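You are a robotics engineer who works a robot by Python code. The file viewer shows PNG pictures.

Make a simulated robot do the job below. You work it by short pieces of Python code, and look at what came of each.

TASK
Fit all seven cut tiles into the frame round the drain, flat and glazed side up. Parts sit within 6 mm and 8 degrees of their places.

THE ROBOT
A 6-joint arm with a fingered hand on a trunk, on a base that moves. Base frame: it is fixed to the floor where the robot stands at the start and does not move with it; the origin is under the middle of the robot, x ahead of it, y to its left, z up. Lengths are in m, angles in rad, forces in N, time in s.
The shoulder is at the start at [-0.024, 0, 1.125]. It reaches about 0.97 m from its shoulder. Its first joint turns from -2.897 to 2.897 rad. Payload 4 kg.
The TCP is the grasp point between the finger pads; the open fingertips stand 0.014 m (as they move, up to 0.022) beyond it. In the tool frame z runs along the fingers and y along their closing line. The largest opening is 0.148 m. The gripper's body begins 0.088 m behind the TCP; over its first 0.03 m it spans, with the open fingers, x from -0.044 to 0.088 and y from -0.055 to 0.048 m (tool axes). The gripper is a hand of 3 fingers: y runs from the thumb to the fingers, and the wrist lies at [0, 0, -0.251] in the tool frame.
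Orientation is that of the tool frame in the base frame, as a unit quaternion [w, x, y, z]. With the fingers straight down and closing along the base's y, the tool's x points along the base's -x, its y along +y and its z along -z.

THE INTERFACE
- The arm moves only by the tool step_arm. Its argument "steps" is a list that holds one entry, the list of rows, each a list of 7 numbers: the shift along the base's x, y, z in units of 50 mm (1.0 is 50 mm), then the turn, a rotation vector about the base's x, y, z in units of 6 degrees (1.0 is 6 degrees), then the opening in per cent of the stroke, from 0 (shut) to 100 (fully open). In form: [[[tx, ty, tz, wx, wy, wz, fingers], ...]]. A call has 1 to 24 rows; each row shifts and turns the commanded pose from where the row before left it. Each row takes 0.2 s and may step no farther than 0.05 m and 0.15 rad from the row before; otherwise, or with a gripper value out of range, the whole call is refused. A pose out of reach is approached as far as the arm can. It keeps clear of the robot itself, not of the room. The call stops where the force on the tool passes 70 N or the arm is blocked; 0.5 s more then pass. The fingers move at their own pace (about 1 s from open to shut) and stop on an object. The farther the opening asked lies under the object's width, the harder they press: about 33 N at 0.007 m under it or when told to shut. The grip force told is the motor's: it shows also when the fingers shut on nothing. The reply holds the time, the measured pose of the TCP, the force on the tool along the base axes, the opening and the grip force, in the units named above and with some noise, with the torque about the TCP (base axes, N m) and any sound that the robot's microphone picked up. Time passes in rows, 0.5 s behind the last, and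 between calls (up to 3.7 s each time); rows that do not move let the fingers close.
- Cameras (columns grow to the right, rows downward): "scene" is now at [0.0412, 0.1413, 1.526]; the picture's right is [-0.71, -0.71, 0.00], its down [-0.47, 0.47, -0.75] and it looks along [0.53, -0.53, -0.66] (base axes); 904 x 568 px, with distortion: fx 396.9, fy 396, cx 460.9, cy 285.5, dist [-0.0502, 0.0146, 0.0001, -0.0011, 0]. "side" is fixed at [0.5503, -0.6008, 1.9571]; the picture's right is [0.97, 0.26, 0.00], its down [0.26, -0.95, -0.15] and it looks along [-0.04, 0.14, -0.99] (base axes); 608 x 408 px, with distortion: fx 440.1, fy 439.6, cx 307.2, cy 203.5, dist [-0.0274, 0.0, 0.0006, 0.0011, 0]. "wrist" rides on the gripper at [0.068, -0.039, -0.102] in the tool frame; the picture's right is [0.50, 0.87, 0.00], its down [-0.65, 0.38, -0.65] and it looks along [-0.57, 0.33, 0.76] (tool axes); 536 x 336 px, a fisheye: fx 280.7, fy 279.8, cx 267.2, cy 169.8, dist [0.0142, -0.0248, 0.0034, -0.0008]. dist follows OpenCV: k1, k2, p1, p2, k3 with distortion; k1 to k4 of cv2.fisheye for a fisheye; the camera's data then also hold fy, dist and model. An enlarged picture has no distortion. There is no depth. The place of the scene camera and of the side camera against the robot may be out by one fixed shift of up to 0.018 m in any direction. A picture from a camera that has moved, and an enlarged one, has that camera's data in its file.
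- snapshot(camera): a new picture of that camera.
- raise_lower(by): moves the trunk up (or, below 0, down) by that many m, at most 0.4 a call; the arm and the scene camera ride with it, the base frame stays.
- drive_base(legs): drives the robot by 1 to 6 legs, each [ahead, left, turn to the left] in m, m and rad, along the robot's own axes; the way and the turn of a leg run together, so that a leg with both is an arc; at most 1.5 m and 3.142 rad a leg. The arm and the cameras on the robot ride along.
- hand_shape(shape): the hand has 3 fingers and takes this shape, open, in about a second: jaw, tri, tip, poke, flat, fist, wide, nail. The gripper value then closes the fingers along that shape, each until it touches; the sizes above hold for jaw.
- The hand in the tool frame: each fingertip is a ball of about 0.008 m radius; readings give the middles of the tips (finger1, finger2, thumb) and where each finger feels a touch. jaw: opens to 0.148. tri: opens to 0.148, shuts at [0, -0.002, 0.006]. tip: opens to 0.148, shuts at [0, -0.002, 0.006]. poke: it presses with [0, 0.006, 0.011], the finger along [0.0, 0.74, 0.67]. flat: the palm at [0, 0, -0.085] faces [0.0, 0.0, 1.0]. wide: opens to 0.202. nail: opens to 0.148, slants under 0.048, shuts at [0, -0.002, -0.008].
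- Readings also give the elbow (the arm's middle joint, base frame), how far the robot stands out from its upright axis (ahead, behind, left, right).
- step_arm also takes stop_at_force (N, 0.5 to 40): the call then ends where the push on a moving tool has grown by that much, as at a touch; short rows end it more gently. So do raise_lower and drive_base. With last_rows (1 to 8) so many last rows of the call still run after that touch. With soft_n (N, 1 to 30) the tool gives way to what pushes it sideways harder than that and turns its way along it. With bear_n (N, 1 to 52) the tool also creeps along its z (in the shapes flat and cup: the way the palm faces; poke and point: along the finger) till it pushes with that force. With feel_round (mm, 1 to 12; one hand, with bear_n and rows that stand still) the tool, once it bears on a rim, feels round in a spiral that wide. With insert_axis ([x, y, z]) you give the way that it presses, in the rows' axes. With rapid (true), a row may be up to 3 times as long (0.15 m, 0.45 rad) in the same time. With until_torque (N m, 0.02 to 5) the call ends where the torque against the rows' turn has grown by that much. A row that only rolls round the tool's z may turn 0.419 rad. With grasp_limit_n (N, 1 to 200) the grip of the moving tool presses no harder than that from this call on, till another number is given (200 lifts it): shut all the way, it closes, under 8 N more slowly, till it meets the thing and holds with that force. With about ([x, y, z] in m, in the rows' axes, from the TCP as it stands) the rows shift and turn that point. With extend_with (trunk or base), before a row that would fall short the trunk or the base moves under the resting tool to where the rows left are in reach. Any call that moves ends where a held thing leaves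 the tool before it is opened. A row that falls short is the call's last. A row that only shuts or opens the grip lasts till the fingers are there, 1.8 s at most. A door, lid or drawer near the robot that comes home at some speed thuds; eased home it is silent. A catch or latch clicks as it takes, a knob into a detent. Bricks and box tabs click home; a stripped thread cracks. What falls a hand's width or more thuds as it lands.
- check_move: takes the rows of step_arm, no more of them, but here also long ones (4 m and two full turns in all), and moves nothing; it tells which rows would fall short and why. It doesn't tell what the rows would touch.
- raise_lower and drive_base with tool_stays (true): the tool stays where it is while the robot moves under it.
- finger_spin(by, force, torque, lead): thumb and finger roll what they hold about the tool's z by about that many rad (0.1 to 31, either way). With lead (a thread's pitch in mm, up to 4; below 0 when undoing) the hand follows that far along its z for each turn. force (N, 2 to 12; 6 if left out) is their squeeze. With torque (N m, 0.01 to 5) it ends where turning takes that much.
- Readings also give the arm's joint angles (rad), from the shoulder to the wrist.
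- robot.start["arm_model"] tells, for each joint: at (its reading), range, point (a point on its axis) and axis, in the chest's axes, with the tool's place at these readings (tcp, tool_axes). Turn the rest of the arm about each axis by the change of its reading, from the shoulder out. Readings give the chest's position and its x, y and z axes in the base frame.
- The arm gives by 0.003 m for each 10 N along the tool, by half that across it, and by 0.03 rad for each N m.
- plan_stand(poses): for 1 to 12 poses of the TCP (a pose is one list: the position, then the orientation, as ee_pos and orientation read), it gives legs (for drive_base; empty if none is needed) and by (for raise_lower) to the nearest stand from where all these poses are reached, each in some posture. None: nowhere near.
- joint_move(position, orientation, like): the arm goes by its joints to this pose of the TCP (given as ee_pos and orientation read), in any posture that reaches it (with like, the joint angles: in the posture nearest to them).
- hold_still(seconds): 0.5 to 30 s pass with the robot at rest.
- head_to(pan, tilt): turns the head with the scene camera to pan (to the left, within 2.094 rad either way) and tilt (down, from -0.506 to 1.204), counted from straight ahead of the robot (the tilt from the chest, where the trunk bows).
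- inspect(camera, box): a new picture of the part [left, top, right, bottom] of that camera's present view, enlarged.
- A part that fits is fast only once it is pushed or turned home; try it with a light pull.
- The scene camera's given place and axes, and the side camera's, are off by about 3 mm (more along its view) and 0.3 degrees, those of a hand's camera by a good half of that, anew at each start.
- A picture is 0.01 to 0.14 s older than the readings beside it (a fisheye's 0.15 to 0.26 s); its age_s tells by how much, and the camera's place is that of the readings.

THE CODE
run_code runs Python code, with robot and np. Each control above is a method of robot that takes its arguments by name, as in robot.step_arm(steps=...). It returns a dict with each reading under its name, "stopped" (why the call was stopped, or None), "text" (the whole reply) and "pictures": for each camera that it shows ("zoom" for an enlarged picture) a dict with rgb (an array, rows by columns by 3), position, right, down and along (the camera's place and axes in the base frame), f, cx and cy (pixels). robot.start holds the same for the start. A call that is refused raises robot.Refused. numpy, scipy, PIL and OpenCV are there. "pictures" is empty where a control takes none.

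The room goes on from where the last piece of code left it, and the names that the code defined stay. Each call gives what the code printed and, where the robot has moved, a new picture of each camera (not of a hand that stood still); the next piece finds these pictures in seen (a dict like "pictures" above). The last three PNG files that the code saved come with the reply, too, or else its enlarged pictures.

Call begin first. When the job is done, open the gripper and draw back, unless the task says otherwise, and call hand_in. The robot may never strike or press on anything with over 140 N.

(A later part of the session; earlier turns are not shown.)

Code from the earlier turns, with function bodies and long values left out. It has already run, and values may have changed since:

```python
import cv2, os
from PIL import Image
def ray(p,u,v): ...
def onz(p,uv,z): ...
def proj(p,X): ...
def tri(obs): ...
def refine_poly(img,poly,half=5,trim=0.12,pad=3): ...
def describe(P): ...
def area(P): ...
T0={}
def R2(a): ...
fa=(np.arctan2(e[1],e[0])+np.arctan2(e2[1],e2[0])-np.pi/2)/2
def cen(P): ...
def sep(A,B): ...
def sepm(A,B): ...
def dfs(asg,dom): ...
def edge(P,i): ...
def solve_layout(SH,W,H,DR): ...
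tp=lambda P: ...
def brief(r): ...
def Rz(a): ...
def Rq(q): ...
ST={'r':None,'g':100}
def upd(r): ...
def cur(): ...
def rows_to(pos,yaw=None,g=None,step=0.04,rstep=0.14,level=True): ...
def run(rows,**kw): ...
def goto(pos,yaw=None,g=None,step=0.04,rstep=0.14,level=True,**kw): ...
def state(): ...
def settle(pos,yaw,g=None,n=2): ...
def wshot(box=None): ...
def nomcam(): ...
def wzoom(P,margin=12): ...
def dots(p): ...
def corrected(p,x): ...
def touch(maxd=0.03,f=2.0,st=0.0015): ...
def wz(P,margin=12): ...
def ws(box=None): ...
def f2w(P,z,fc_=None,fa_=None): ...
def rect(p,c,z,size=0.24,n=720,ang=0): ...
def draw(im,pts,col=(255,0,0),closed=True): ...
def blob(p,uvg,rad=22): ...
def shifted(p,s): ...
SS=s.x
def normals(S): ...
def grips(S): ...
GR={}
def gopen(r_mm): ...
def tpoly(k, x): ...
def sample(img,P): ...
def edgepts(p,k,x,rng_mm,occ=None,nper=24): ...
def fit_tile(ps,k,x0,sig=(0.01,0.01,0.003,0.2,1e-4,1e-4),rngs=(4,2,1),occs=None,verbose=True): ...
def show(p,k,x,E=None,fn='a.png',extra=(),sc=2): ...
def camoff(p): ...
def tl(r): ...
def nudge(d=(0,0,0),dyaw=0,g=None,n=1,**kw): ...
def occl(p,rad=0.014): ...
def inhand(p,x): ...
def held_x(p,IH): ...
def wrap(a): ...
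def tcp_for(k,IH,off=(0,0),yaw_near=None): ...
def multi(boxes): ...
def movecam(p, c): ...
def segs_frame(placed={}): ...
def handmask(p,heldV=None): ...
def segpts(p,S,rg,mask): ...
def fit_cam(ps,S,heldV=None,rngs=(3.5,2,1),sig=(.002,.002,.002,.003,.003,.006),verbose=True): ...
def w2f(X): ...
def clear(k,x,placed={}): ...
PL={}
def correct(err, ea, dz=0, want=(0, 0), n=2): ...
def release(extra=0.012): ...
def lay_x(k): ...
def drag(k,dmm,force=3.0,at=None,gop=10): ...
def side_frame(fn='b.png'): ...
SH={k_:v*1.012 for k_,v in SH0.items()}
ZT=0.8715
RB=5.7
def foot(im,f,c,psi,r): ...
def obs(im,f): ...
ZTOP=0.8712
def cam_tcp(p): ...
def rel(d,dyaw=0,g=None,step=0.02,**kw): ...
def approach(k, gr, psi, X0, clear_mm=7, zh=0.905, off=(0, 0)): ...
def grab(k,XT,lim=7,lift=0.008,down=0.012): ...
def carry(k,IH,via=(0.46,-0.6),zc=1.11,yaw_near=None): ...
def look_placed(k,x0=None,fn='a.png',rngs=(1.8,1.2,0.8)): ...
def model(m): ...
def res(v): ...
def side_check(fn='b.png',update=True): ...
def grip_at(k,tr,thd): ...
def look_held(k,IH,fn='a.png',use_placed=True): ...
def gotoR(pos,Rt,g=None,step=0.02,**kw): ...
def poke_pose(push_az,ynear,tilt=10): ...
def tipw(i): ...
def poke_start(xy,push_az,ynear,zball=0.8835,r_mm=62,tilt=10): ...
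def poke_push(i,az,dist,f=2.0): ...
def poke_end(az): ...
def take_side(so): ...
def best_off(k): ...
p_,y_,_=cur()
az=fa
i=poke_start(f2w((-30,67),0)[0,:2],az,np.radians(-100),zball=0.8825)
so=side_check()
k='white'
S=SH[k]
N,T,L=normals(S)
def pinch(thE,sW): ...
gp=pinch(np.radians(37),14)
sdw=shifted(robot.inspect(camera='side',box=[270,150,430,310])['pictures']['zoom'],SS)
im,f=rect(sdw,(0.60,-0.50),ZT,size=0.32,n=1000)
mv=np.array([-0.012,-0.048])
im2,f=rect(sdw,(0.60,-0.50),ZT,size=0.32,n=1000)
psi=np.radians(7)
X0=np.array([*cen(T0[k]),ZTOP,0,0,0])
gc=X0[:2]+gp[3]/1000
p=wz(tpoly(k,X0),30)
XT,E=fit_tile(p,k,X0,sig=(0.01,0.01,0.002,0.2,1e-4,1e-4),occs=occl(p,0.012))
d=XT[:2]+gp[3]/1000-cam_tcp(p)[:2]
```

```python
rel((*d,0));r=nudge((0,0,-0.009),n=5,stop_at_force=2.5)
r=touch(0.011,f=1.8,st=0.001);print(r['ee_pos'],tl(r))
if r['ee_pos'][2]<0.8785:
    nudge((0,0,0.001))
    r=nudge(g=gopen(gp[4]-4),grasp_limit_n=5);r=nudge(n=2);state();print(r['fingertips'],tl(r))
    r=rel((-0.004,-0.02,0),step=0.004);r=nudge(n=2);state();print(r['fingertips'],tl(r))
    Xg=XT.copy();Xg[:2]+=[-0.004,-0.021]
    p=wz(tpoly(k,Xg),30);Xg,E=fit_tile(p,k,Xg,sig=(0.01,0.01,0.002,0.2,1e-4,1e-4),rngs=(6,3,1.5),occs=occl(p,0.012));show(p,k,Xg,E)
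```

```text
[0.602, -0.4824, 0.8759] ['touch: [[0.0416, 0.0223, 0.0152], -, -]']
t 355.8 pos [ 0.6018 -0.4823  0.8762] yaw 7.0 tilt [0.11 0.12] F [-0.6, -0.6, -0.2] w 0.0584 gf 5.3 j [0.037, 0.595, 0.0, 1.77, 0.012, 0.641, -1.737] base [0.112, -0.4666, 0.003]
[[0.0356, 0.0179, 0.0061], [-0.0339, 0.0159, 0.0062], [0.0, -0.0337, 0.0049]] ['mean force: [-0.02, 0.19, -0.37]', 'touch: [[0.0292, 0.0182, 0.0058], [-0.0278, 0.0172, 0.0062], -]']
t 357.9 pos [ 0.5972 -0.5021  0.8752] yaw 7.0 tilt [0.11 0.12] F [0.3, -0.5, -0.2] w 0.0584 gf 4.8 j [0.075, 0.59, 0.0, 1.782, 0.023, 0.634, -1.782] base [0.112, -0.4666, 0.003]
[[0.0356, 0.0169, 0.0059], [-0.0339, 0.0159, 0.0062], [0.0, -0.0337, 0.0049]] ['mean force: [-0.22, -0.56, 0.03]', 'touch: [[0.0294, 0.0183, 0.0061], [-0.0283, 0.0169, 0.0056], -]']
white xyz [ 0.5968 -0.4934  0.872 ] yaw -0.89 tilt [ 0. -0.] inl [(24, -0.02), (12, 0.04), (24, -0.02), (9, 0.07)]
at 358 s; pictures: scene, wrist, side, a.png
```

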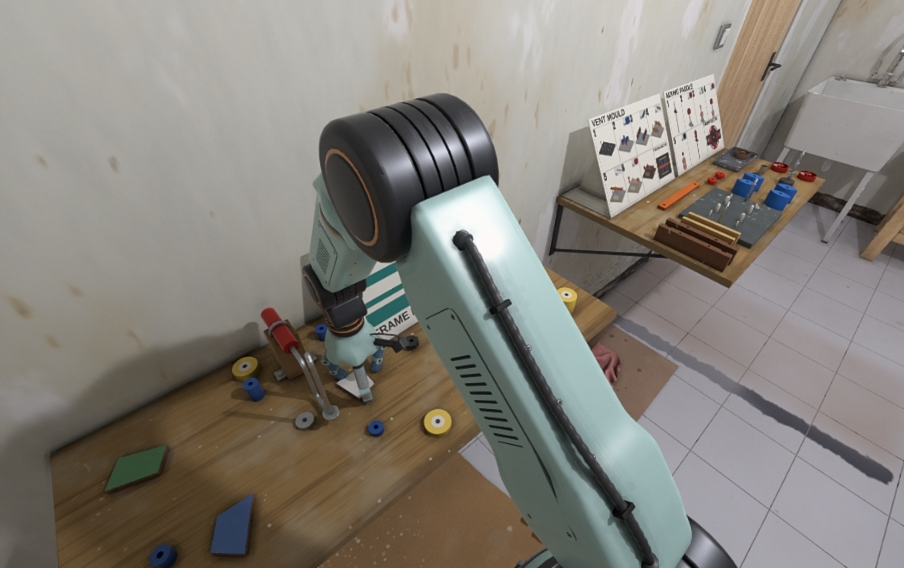

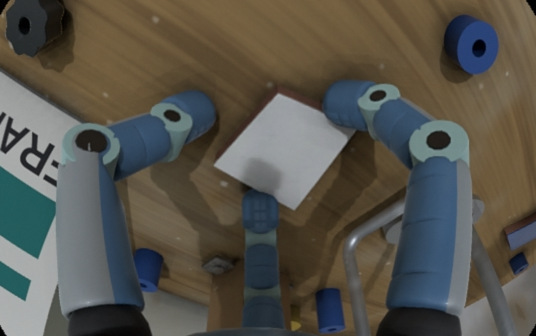

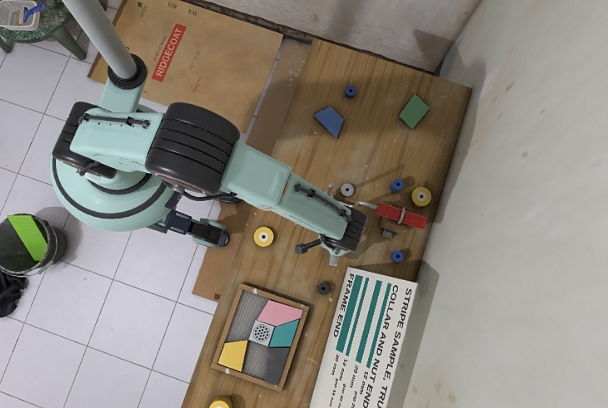

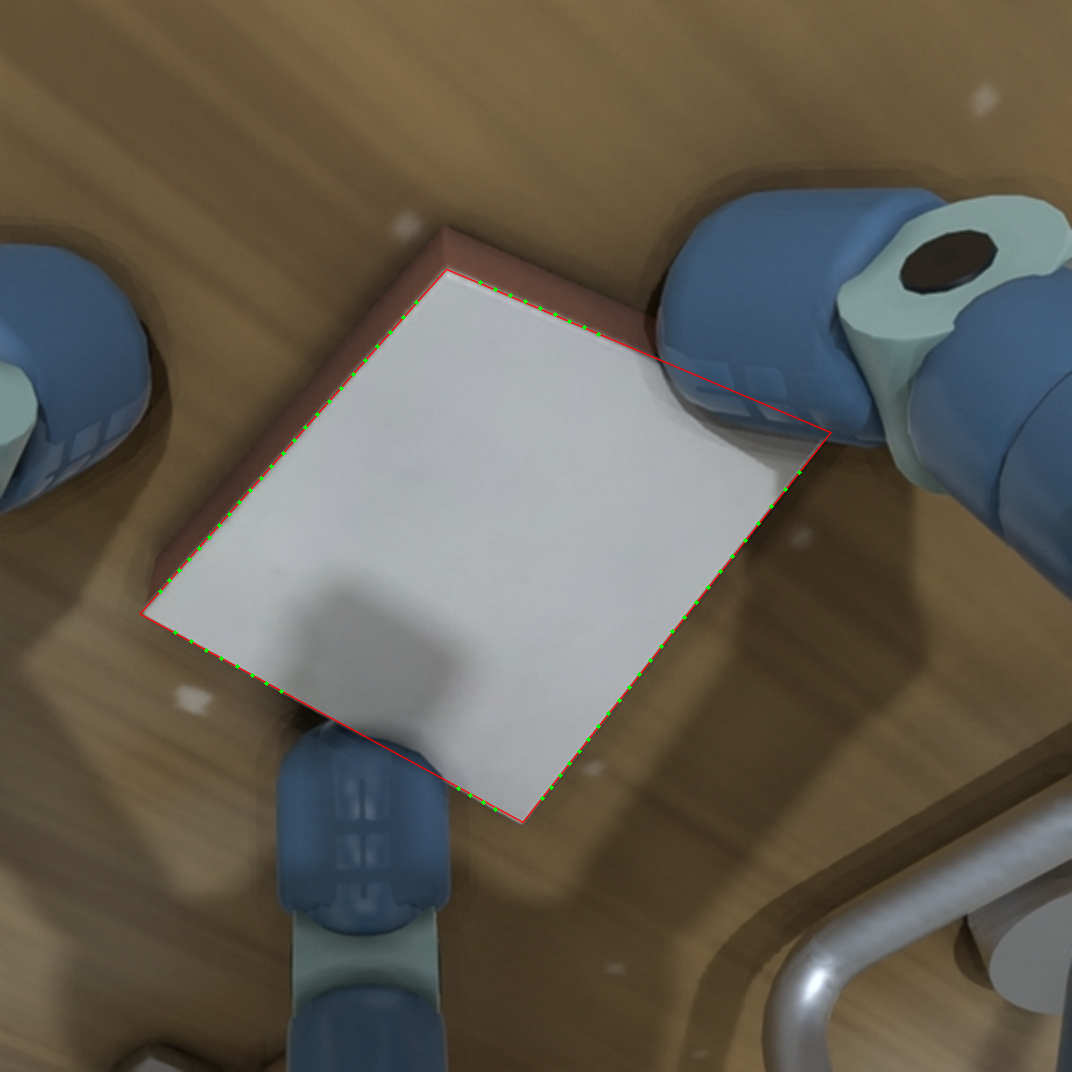

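```python
IH=inhand(p,Xg)
rel((-0.045,-0.052,0.0005),step=0.006);nudge(n=2);state()
X0=held_x(ws(),IH);X0[2]=ZTOP;X0[4:]=0
nudge(g=gopen(47));nudge(n=2);rel((0,0,0.05))
psi=np.radians(-24);gr=GR[k][0]
XT=approach(k,gr,psi,X0,clear_mm=6)
IH=grab(k,XT,lim=7)
```

```text
t 361.3 pos [ 0.552  -0.5531  0.8757] yaw 7.0 tilt [0.11 0.12] F [0.4, -1.0, -1.2] w 0.0583 gf 5.4 j [0.192, 0.525, 0.0, 1.927, 0.054, 0.557, -1.927] base [0.112, -0.4666, 0.003]
white xyz [ 0.5495 -0.5401  0.8718] yaw -0.30 tilt [ 0. -0.] inl [(24, -0.15), (24, 0.1), (24, -0.07), (24, 0.09)]
line up [0.3 4.5] -0.5 camoff [-0.0013 -0.0013 -0.0003]
t 367.5 pos [ 0.5517 -0.5399  0.8837] yaw -24.2 tilt [-0.13  0.5 ] F [0.2, -0.3, -0.6] w 0.0633 gf 0.1 j [0.168, 0.508, 0.0, 1.93, 0.056, 0.578, -1.356] base [0.112, -0.4666, 0.003]
touch True [0.551, -0.5405, 0.875] [0.2, -0.8, 0.5] ['touch: [-, [-0.0375, 0.0162, 0.0148], -]']
t 371.5 pos [ 0.551  -0.5405  0.8747] yaw -24.4 tilt [-0.13  0.5 ] F [0.5, -1.1, 0.6] w 0.0484 gf 7.6 j [0.166, 0.524, 0.0, 1.932, 0.056, 0.559, -1.354] base [0.112, -0.4666, 0.003]
[[0.028, 0.0177, 0.0054], [-0.0276, 0.0156, 0.0043], [0.0003, -0.0296, 0.006]] ['mean force: [0.15, -0.44, 0.56]', 'touch: [[0.0244, 0.0124, 0.0052], [-0.0226, 0.014, 0.005], [0.0024, -0.0244, 0.0062]]']
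white xyz [ 0.5501 -0.5389  0.8717] yaw -0.34 tilt [ 0.2 -1.2] inl [(12, -0.03), (12, 0.03), (14, -0.02), (22, 0.02)]
in hand [0.0022 0.0014 0.0034] expected z 0.0035
t 373.3 pos [ 0.5523 -0.5387  0.8828] yaw -24.4 tilt [-0.13  0.5 ] F [-0.8, -0.8, -1.4] w 0.0484 gf 7.0 j [0.166, 0.506, 0.0, 1.932, 0.054, 0.576, -1.354] base [0.112, -0.4666, 0.003]
[[0.0272, 0.0165, 0.0048], [-0.0276, 0.0156, 0.0043], [0.0003, -0.0296, 0.006]] ['mean force: [0.51, 0.24, -0.57]', 'touch: [[0.0248, 0.0122, 0.0045], [-0.022, 0.0137, 0.0051], [0.0015, -0.0249, 0.0054]]']
white xyz [ 0.5496 -0.5395  0.879 ] yaw -0.18 tilt [ 0.  -1.4] inl [(12, 0.0), (13, 0.0), (13, -0.0), (23, 0.0)]
in hand [0.002  0.0016 0.0035]
at 373 s; pictures: scene, wrist, side, a.png
```

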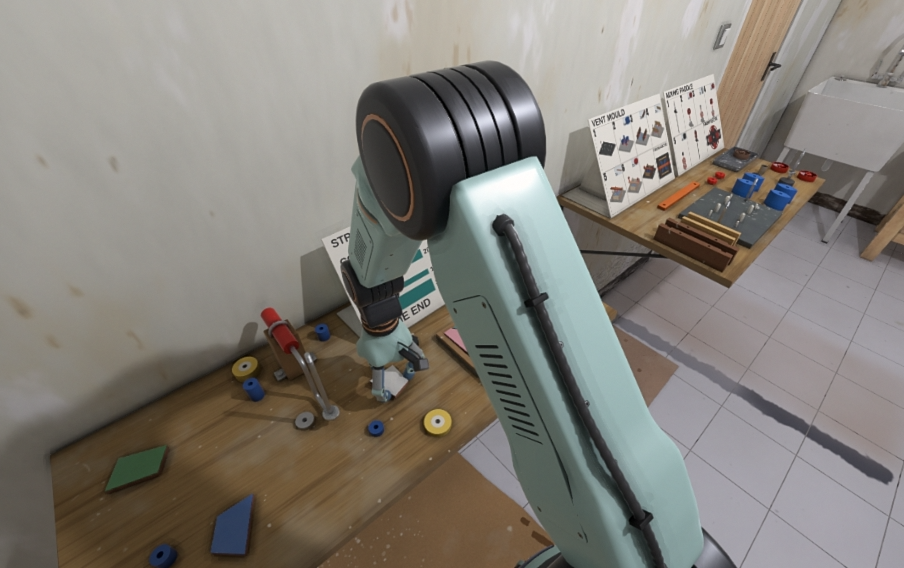

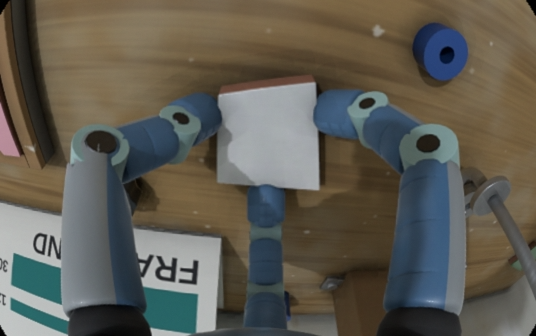

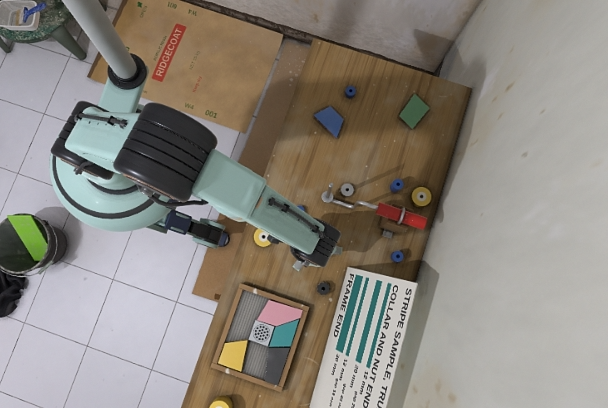

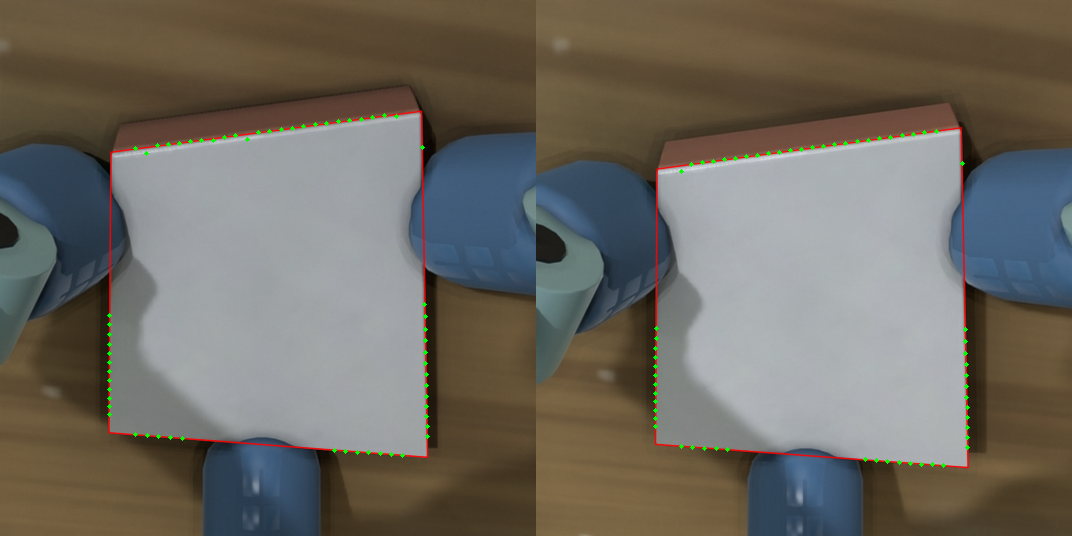

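```python
best_off(k);v=np.array([0.2,0.0,0.0])
carry(k,IH,via=(0.49,-0.64),zc=0.95)
xc,err,ea,IH=look_held(k,IH)
r=correct(err,ea-np.radians(v[2]),0.9005-ST['r']['ee_pos'][2],want=v[:2],n=4);state();print(tl(r))
xc,err,ea,IH=look_held(k,IH)
```

```text
best [ 0.6  -0.56 -0.05] {'L': 1.9, 'T': 1.8, 'drain': 2.0, 'pink': 1.9}
to [ 0.4445 -0.7098] -41.2857993380604
t 379.0 pos [ 0.4461 -0.7091  0.9069] yaw -41.2 tilt [-0.04 -0.11] F [0.7, -0.6, -0.8] w 0.0483 gf 7.1 j [0.609, 0.412, 0.0, 2.063, 0.14, 0.562, -1.573] base [0.112, -0.4666, 0.003]
[[0.0279, 0.0163, 0.0049], [-0.0276, 0.0156, 0.0043], [-0.0004, -0.0304, 0.006]] ['mean force: [-0.2, -0.12, -0.39]', 'touch: [[0.0249, 0.0122, 0.0054], [-0.0222, 0.0144, 0.005], [0.0017, -0.0243, 0.0063]]']
white xyz [ 0.4439 -0.7086  0.9042] yaw -16.88 tilt [-0.6 -1.3] inl [(11, -0.03), (13, -0.0), (13, -0.01), (24, 0.0)]
cam corr [ 2.8  0.1 -3.1  0.2  3.1  0.6] drain0:12/-0.44 drain1:33/0.07 drain2:20/-0.03 drain3:15/0.25 in0:20/-0.24 in2:40/0.33 in3:102/-0.10 out0:17/-0.76 out2:85/0.01 out3:113/-0.01 yellow0:14/-0.83 yellow3:18/-0.62 dark1:18/-0.09 pink1:15/-0.39 pink4:37/-0.09 teal2:30/-0.46 teal3:19/-0.07
tile top z 0.9009 (tcp-0.0060) err mm [ 2.38 -0.95] deg 0.23 tilt [-0.6 -1.1] {'L': 3.6, 'T': 2.0, 'drain': 1.7, 'pink': 0.2}
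t 380.3 pos [ 0.444  -0.7079  0.9021] yaw -41.8 tilt [-0.04 -0.11] F [-0.1, -0.4, -0.3] w 0.0483 gf 7.0 j [0.607, 0.421, 0.0, 2.072, 0.145, 0.545, -1.567] base [0.112, -0.4666, 0.003]
['mean force: [-0.38, 0.08, -0.91]', 'touch: [[0.0245, 0.0116, 0.005], [-0.0219, 0.0138, 0.0054], [0.0019, -0.0251, 0.0065]]']
white xyz [ 0.4423 -0.7069  0.8981] yaw -17.27 tilt [-0.5 -1.3] inl [(12, 0.0), (13, -0.0), (13, -0.0), (24, 0.0)]
cam corr [ 2.8 -0.1 -2.6  0.5  2.3 -0.5] drain0:8/-0.42 drain1:13/0.14 drain2:26/-0.11 drain3:24/0.22 in0:20/-0.26 in2:38/0.18 in3:86/-0.06 out0:13/-0.84 out2:82/0.07 out3:112/-0.05 yellow0:10/-0.84 yellow3:18/-0.64 dark1:18/-0.14 pink1:22/-0.35 pink4:40/-0.14 teal2:10/-0.39 teal3:19/0.01
tile top z 0.8953 (tcp-0.0068) err mm [0.79 0.41] deg -0.21 tilt [-0.4 -1.1] {'L': 2.1, 'T': 0.8, 'drain': 2.9, 'pink': 1.9}
at 380 s; pictures: scene, wrist, side, a.png
```

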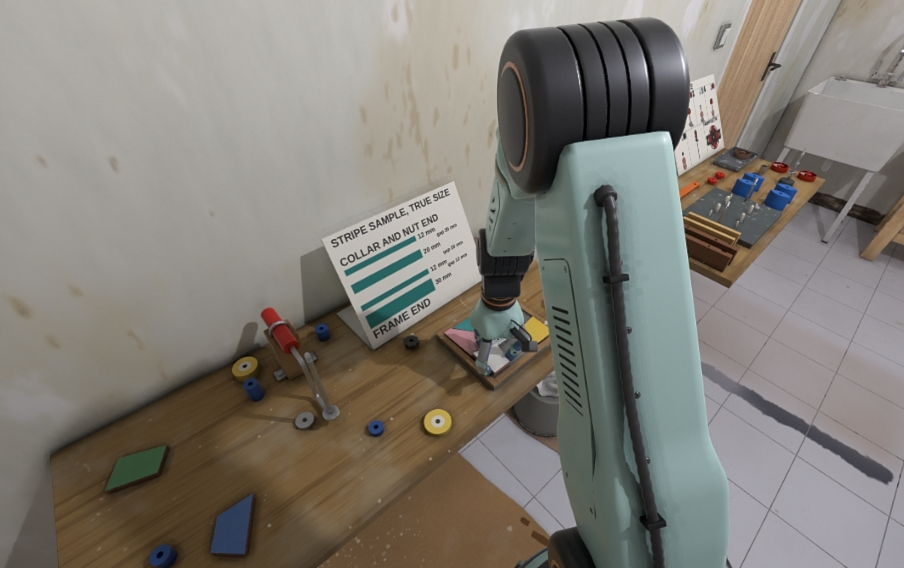

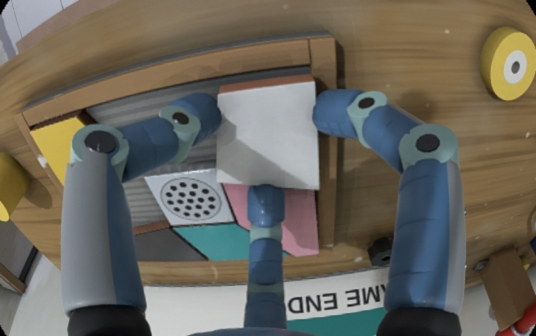

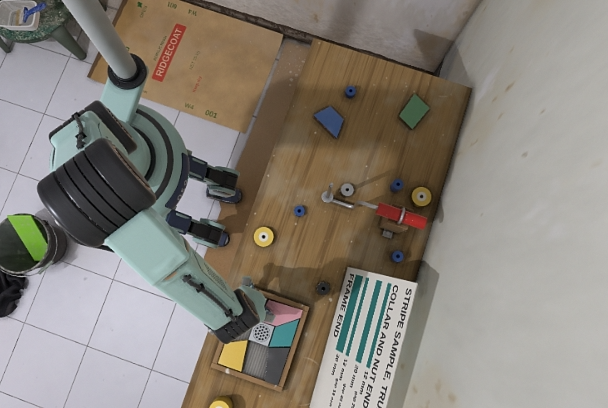

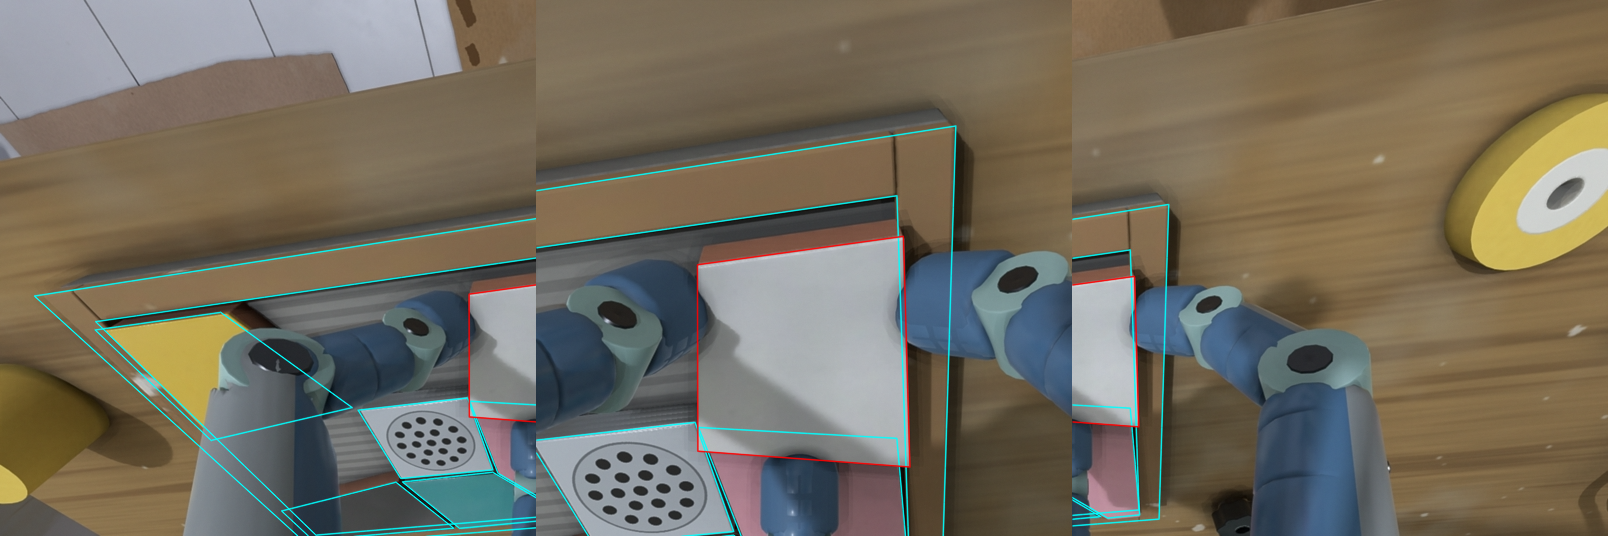

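```python
r=correct(err,ea,0,want=(0.9,-0.5))
r=touch(0.008,f=1.5,st=0.0007);print(r['stopped'],r['ft_force'],tl(r));state()
xc,err,ea,IH=look_held(k,IH,fn='b.png')
if min(clear(k,xc,PL).values())>0.9:
    nudge((0,0,0.0005));release(0.010);nudge((0,0,0.025),n=3);nudge(g=75,n=2)
    PL[k]=look_placed(k)
```

```text
stopped in row 10: the force on the tool changed by as much as was asked; the commanded pose now lies on the row's line, as far along as the tool got [-0.8, -0.2, -0.1] ['touch: [[0.0249, 0.0109, 0.0049], [-0.0225, 0.0128, 0.0062], [0.0017, -0.0258, 0.0063]]']
t 384.0 pos [ 0.4436 -0.7102  0.896 ] yaw -41.8 tilt [-0.04 -0.11] F [-0.8, -0.2, -0.1] w 0.0484 gf 7.3 j [0.609, 0.436, 0.0, 2.07, 0.148, 0.532, -1.573] base [0.112, -0.4666, 0.003]
white xyz [ 0.441  -0.7089  0.8921] yaw -16.98 tilt [-0.7 -1.6] inl [(12, 0.01), (13, 0.0), (13, 0.0), (24, 0.0)]
cam corr [ 3.9  0.2 -2.7  0.9  2.1  0.1] drain0:3/-0.43 drain1:14/0.18 drain2:29/-0.02 drain3:27/0.31 in0:21/-0.38 in2:41/0.03 in3:30/-0.20 out0:15/-0.84 out2:81/0.06 out3:111/-0.03 yellow0:13/-0.89 yellow3:18/-0.61 dark1:17/-0.14 pink1:25/-0.44 pink4:42/-0.15 teal2:11/-0.37 teal3:18/-0.01
tile top z 0.8892 (tcp-0.0068) err mm [ 0.66 -1.17] deg 0.11 tilt [-0.7 -1.5] {'L': 1.9, 'T': 2.3, 'drain': 1.5, 'pink': 1.8}
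['mean force: [0.03, 0.0, 0.68]', 'touch: [-, [-0.031, 0.0172, 0.0141], -]']
0.0568 [-0.9, -0.7, 2.1] ['mean force: [-0.75, -0.25, 2.11]', 'touch: [-, [-0.0307, 0.0169, 0.0154], -]']
cam corr [ 2.7  1.2 -2.2  1.1  2.6  0.1] drain0:17/-0.34 drain1:6/0.12 drain2:25/-0.19 drain3:23/0.18 in2:40/0.33 in3:20/-0.19 out2:107/0.06 out3:52/-0.00 yellow1:12/0.17 yellow2:9/0.38 dark1:18/-0.22 dark2:17/-0.81 pink0:20/-0.84 pink1:26/-0.19 pink2:4/0.55 pink4:38/-0.22 teal1:3/0.46 teal2:3/-0.40 teal3:19/0.00
white xyz [ 0.4446 -0.709   0.8808] yaw 342.49 tilt [-0.1 -0.7] inl [(24, -0.01), (24, -0.0), (24, -0.02), (24, 0.0)]
top z 0.8808 err [ 0.65 -1.57] deg -0.42 corner z [-2.3 -1.8 -1.6 -2.3] {'L': 1.9, 'T': 2.7, 'drain': 1.6, 'pink': 1.4}
at 388 s; pictures: scene, wrist, side, b.png, a.png
```

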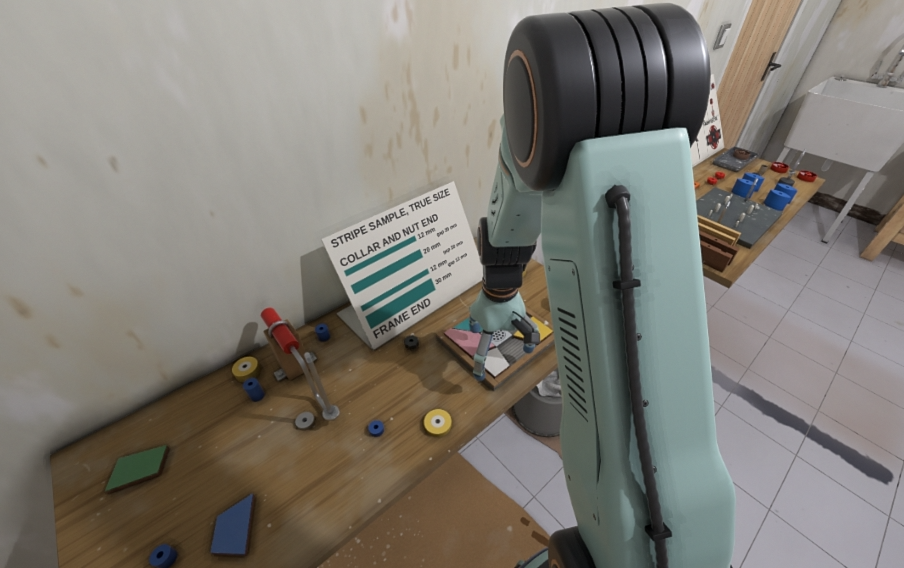

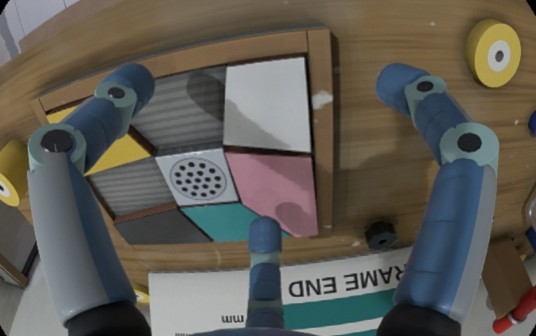

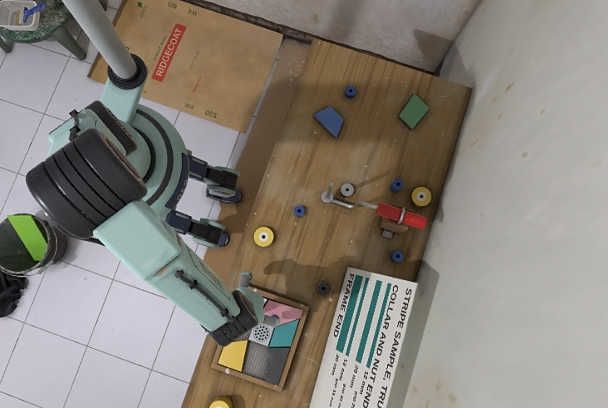

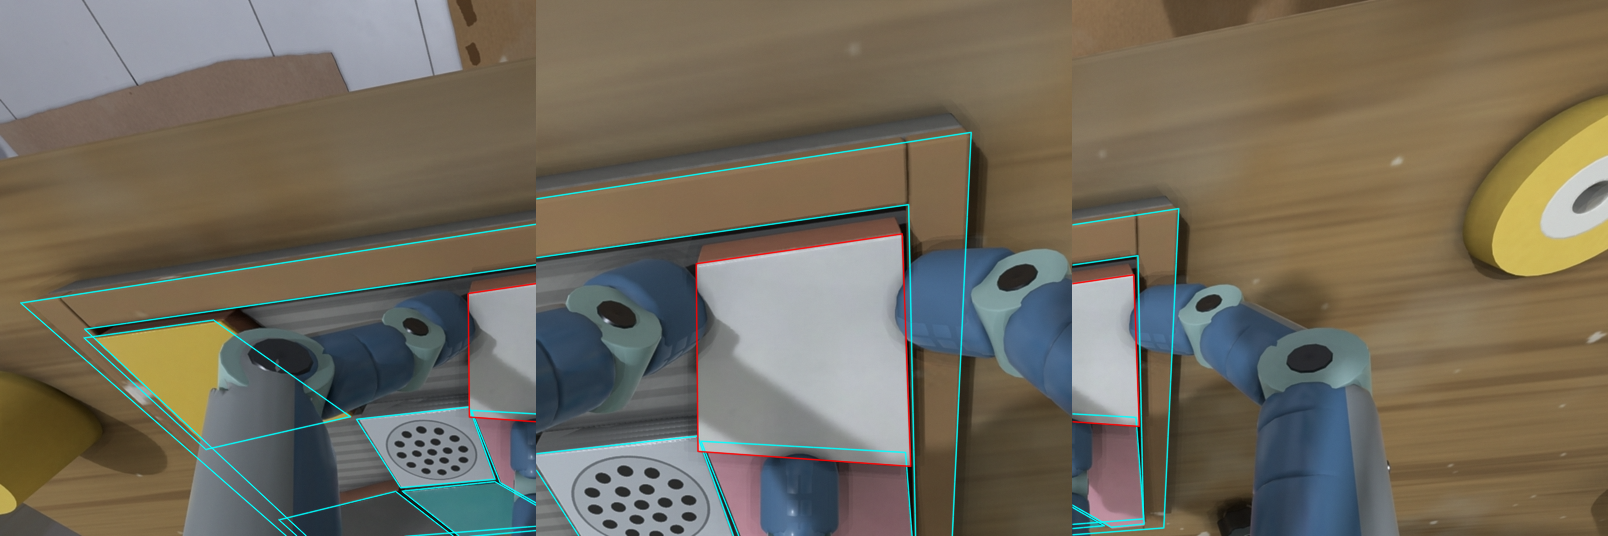

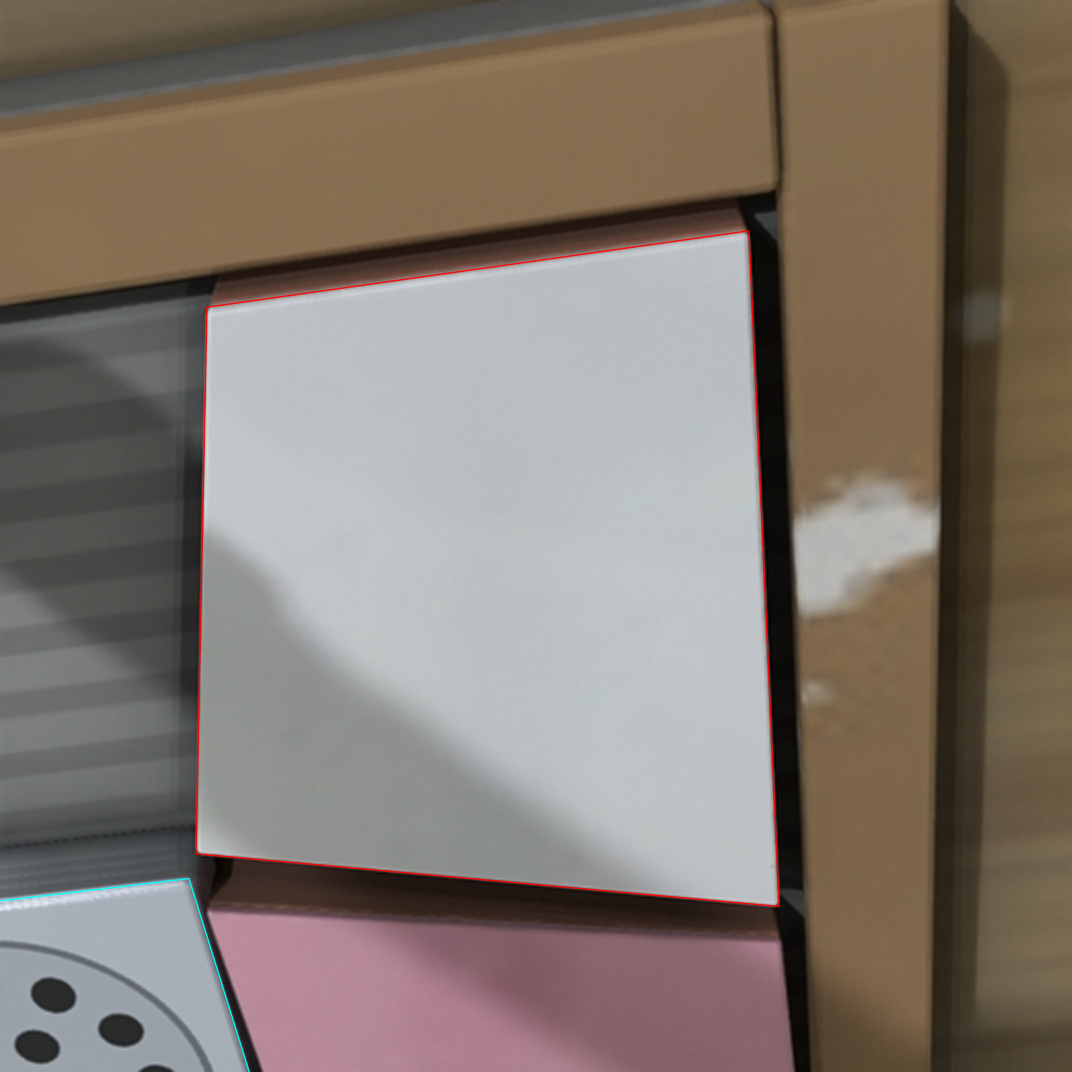

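```python
p_,y_,_=cur();goto([*p_[:2],0.96],y_)
az=fa+np.pi/2
i=poke_start(f2w((-46,28),0)[0,:2],az,np.radians(-30),zball=0.8825)
poke_push(i,az,0.013,f=1.8)
poke_end(az)
goto([0.44,-0.55,1.12],np.radians(-40));goto([0.49,-0.25,1.12],np.radians(-62));upd(robot.hold_still(seconds=0.5))
so=side_check();take_side(so)
for kk in ('blue','green'):
    best_off(kk)
    for g in GR[kk][:2]: print(g[1],np.degrees(g[2]),grip_at(kk,g[1],np.degrees(g[2]))[3:])
```

```text
finger 2 yaw -4.0 None [-45.6  25.7] 0.8832 []
!! stopped in row 13: the force on the tool changed by as much as was asked; the commanded pose now lies on the row's line, as far along as the tool got []
True [-44.8  37.3] 0.8839 [0.1, -2.9, 0.2] ['touch: [-, -, [-0.0016, -0.0572, 0.008]]']
drain off [-0.95 -0.61]
yellow side err [0.69 0.91] deg -0.18 | wrist [0.4  0.61]
dark side err [ 0.67 -1.2 ] deg 0.24 | wrist [ 0.37 -1.5 ]
pink side err [ 1.62 -0.11] deg 1.78 | wrist [ 1.18 -0.37]
teal side err [0.36 0.04] deg 0.88 | wrist [ 0.06 -0.24]
white side err [0.21 1.55] deg -0.03 | wrist [ 0.65 -1.57]
best [0.26 0.85 0.1 ] {'L': 1.7, 'drain': 2.3, 'yellow': 1.8, 'pink': 4.4, 'white': 1.9}
(0, 1, 3) 328.0 (array([ 6.0481, -1.3119]), np.float64(34.337552263782605), [(23.8, 30.3), (32.5, 17.1), (28.7, 57.4)], array([-27.4083,  29.5662, -30.3142]))
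(1, 2, 3) 29.000000000000004 (array([-3.9527,  4.7574]), np.float64(34.36616666987134), [(10.3, 39.2), (26.8, 22.7), (51.9, 34.2)], array([-29.4338,  14.6961,  30.6858]))
best [ 0.22  0.25 -0.07] {'B': 1.4, 'drain': 1.5, 'yellow': 1.5, 'dark': 1.7, 'teal': 2.7}
(1, 2, 3) 308.0 (array([2.6421, 6.3649]), np.float64(35.581443916388004), [(32.4, 42.4), (28.5, 26.2), (52.4, 22.4)], array([-27.4082,  10.4835,  28.1558]))
(0, 1, 3) 248.0 (array([-2.5843, -6.9506]), np.float64(36.55485840579059), [(26.2, 22.8), (54.1, 20.6), (30.6, 44.2)], array([ 11.5651,  32.5918, -31.8442]))
at 405 s; pictures: scene, wrist, side, b.png
```

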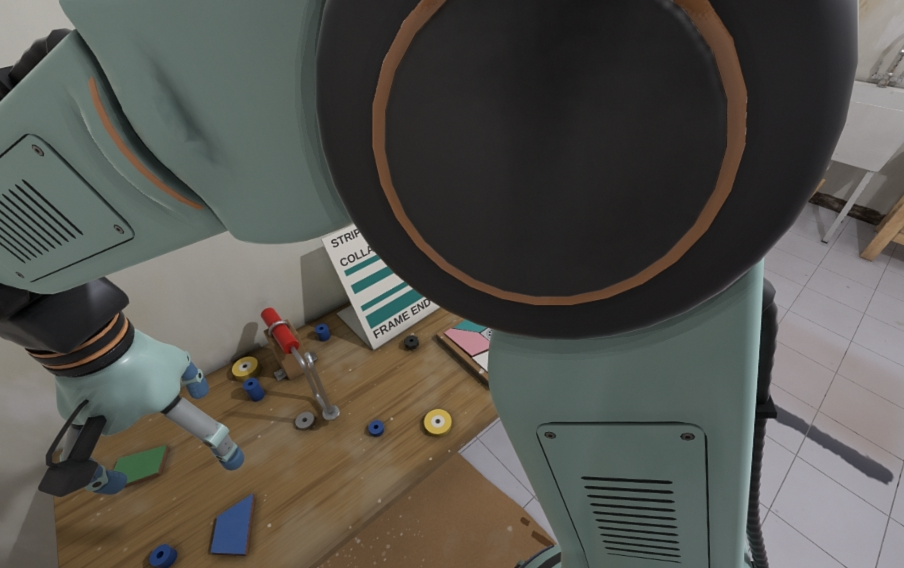

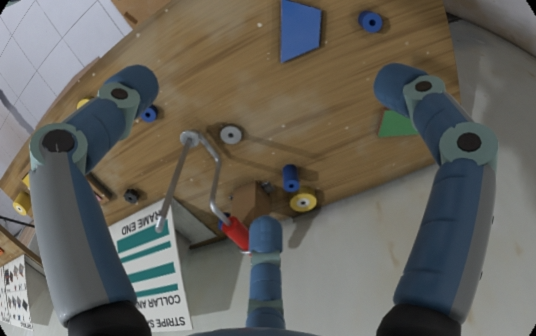

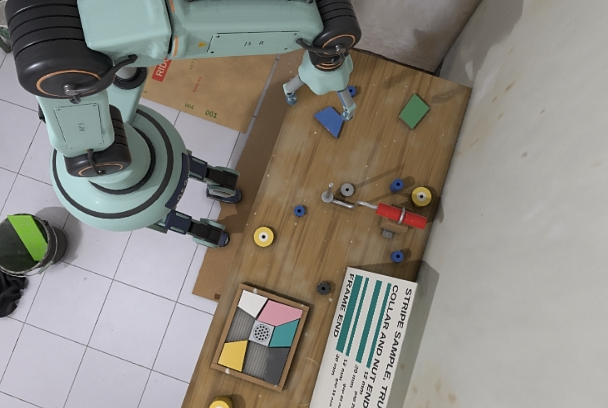

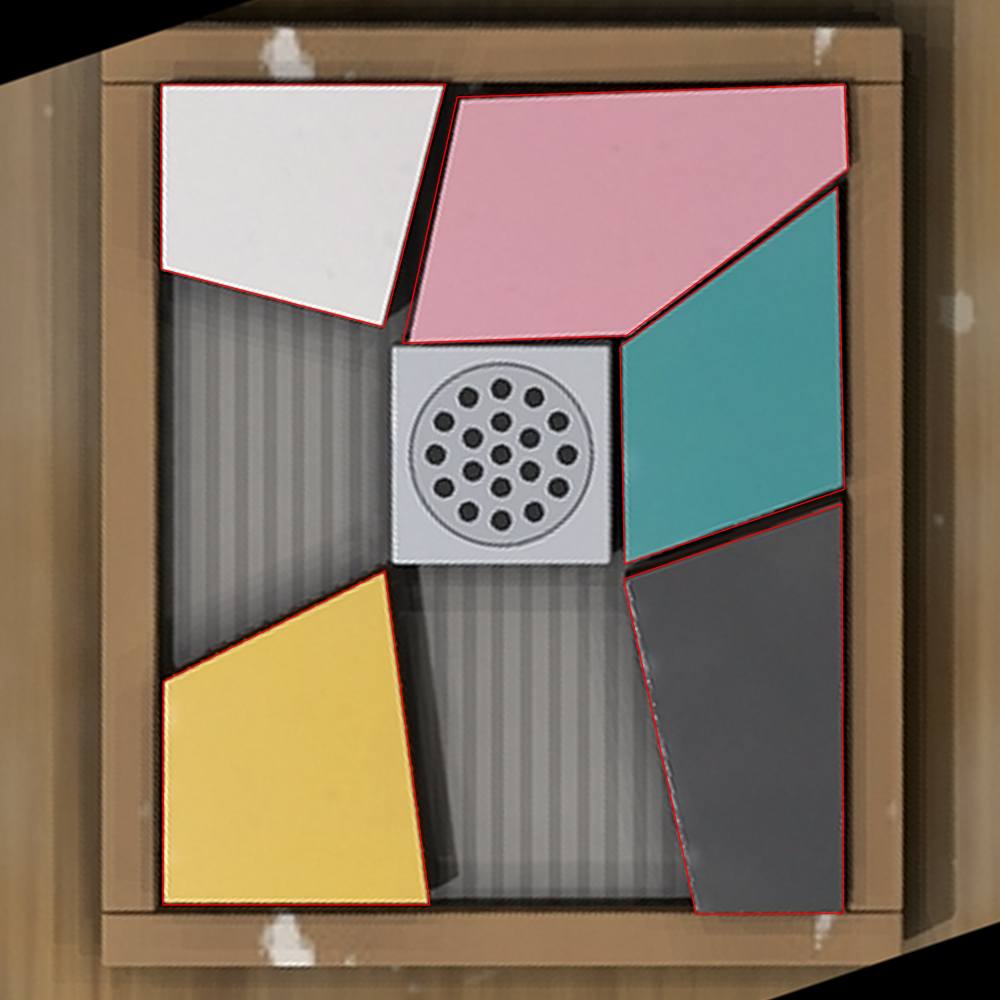

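```python
k='blue';gr=GR[k][0];psi=np.radians(-62);X0=np.array([*cen(T0[k]),ZTOP,0,0,0])
gc=X0[:2]+gr[3]/1000
goto([*gc,1.0],psi,g=gopen(gr[4]+8))
XT=approach(k,gr,psi,X0,clear_mm=6)
IH=grab(k,XT,lim=7)
```

```text
blue xyz [ 0.5087 -0.2162  0.8717] yaw 0.27 tilt [0. 0.] inl [(24, -0.04), (24, 0.09), (24, -0.03), (24, 0.03)]
line up [-0.3  0.2] 0.1 camoff [-0.0002 -0.0019 -0.0004]
t 409.3 pos [ 0.5147 -0.2167  0.8812] yaw -61.8 tilt [0.08 0.35] F [0.7, 0.0, -0.6] w 0.068 gf 0.0 j [-0.527, 0.564, 0.0, 1.848, -0.11, 0.616, 0.122] base [0.112, -0.4666, 0.003]
touch True [0.5142, -0.2151, 0.8747] [-0.2, 0.1, -0.2] []
t 413.3 pos [ 0.5142 -0.2152  0.8746] yaw -61.8 tilt [0.08 0.35] F [0.5, -0.4, 0.3] w 0.0529 gf 7.1 j [-0.524, 0.579, 0.0, 1.845, -0.112, 0.6, 0.122] base [0.112, -0.4666, 0.003]
[[0.0293, 0.0185, 0.0057], [-0.0282, 0.017, 0.0052], [-0.0001, -0.0341, 0.0058]] ['mean force: [0.18, -0.28, 0.23]', 'touch: [[0.0266, 0.0131, 0.0061], [-0.0245, 0.0119, 0.0051], [0.0033, -0.029, 0.0057]]']
blue xyz [ 0.5063 -0.2163  0.8728] yaw -1.01 tilt [ 0.2 -0.1] inl [(12, -0.02), (12, 0.05), (24, -0.0), (17, 0.01)]
in hand [ 0.0057 -0.0059  0.0022] expected z 0.0034
t 414.9 pos [ 0.515  -0.2165  0.8823] yaw -61.8 tilt [0.08 0.35] F [-0.3, 1.1, -1.3] w 0.0529 gf 7.1 j [-0.525, 0.564, 0.0, 1.847, -0.11, 0.614, 0.122] base [0.112, -0.4666, 0.003]
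[[0.0301, 0.018, 0.0064], [-0.0277, 0.0156, 0.0051], [-0.0001, -0.0341, 0.0058]] ['mean force: [0.3, -0.06, -0.74]', 'touch: [[0.0265, 0.013, 0.0066], [-0.0253, 0.0116, 0.005], [0.003, -0.0287, 0.006]]']
blue xyz [ 0.507  -0.2141  0.8795] yaw -1.07 tilt [ 0.4 -0.4] inl [(12, -0.02), (11, 0.02), (24, -0.01), (17, 0.0)]
in hand [ 0.006  -0.0055  0.0022]
at 415 s; pictures: scene, wrist, side, a.png
```

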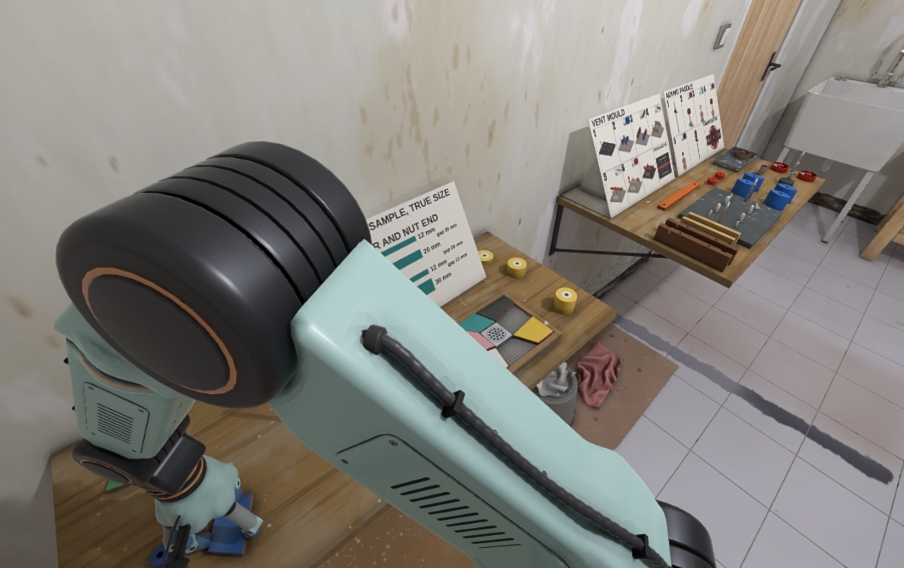

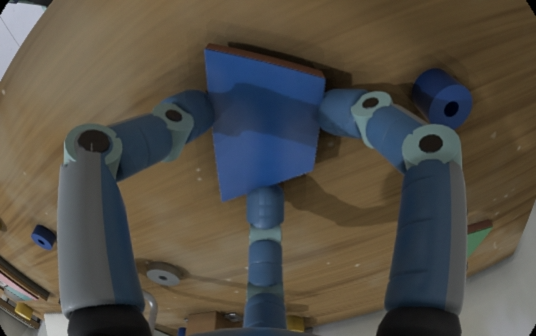

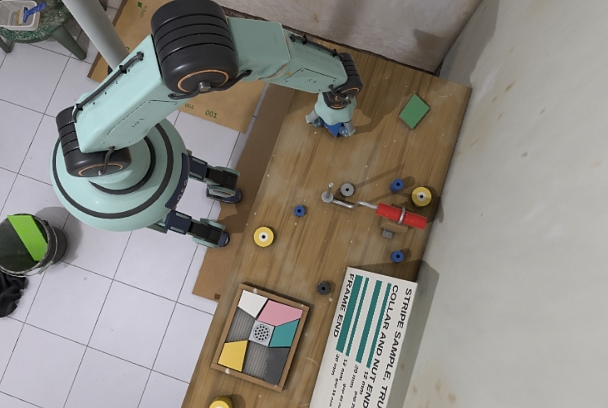

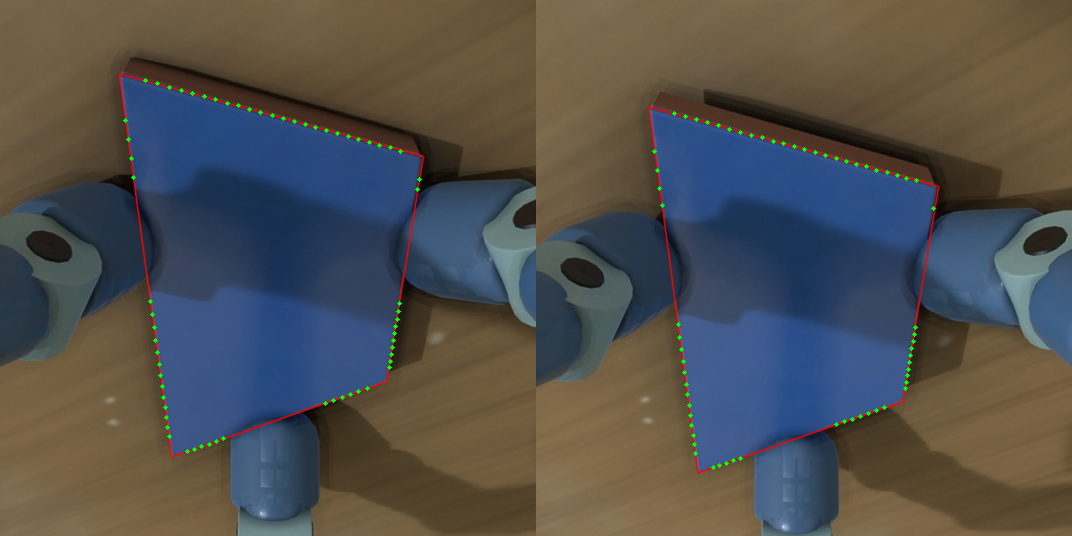

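```python
v=best_off(k)
carry(k,IH,via=(0.44,-0.58))
xc,err,ea,IH=look_held(k,IH)
r=correct(err,ea-np.radians(v[2]),0.9005-ST['r']['ee_pos'][2],want=v[:2],n=4);state();print(tl(r))
xc,err,ea,IH=look_held(k,IH)
```

```text
best [0.26 0.85 0.1 ] {'L': 1.7, 'drain': 2.3, 'yellow': 1.8, 'pink': 4.4, 'white': 1.9}
to [ 0.4345 -0.775 ] -122.81440414443823
t 424.6 pos [ 0.4351 -0.7762  0.9078] yaw -122.9 tilt [0. 0.] F [1.0, 0.2, -0.1] w 0.053 gf 6.7 j [0.74, 0.476, 0.0, 1.948, 0.152, 0.625, -0.283] base [0.112, -0.4666, 0.003]
[[0.0303, 0.0175, 0.0062], [-0.0271, 0.0161, 0.0061], [-0.0005, -0.0333, 0.0058]] ['mean force: [0.28, 0.15, -0.32]', 'touch: [[0.027, 0.0125, 0.0052], [-0.0237, 0.0116, 0.0063], [0.0029, -0.029, 0.0047]]']
blue xyz [ 0.4323 -0.7687  0.9064] yaw -62.08 tilt [0.9 0.1] inl [(12, -0.03), (11, 0.03), (19, -0.01), (16, 0.01)]
cam corr [ 0.4 -1.  -1.3  2.7 -2.6  3.4] drain1:5/-0.18 drain2:28/-0.59 in1:19/-0.87 in3:41/-0.38 out1:42/-0.06 out3:101/0.08 yellow1:39/0.10 yellow3:17/-0.40 pink0:31/-1.05 pink1:29/0.02 pink2:22/0.02 pink3:5/-0.21 teal0:25/0.00 teal1:22/-0.02 teal2:6/-0.51 teal3:4/-0.31 white0:34/-0.08 white1:30/-0.40 white3:17/-0.28
tile top z 0.9049 (tcp-0.0029) err mm [ 0.25 -2.47] deg 0.15 tilt [ 1.1 -0. ] {'L': 1.7, 'drain': 2.3, 'yellow': -1.2, 'pink': 4.5, 'white': 5.1}
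t 426.0 pos [ 0.4347 -0.7721  0.9022] yaw -122.9 tilt [0. 0.] F [-0.3, 0.4, -0.5] w 0.053 gf 7.0 j [0.733, 0.487, 0.0, 1.955, 0.155, 0.606, -0.281] base [0.112, -0.4666, 0.003]
['mean force: [0.53, -0.14, -1.0]', 'touch: [[0.0265, 0.0117, 0.0059], [-0.0237, 0.0118, 0.0066], [0.0032, -0.0289, 0.0044]]']
blue xyz [ 0.433  -0.7657  0.8993] yaw -62.05 tilt [1.2 0.1] inl [(12, -0.01), (11, -0.0), (19, -0.01), (16, 0.0)]
cam corr [-0.2 -1.1 -1.1  2.5 -2.4  4.3] drain0:9/0.17 drain1:3/-0.25 drain2:27/-0.48 in1:18/-0.84 in3:45/-0.46 out1:39/-0.12 out3:100/0.07 yellow1:41/0.11 yellow3:21/-0.41 dark0:4/0.05 pink0:32/-0.95 pink1:28/0.00 pink2:22/-0.05 pink3:3/-0.13 teal0:25/-0.06 teal1:22/0.00 teal2:4/-0.43 teal3:3/-0.37 white0:34/-0.08 white1:32/-0.39 white3:19/-0.28
tile top z 0.8980 (tcp-0.0042) err mm [0.21 0.39] deg 0.23 tilt [ 1.3 -0.1] {'L': 1.7, 'drain': 2.3, 'yellow': 1.3, 'pink': 4.5, 'white': 2.3}
at 426 s; pictures: scene, wrist, side, a.png
```

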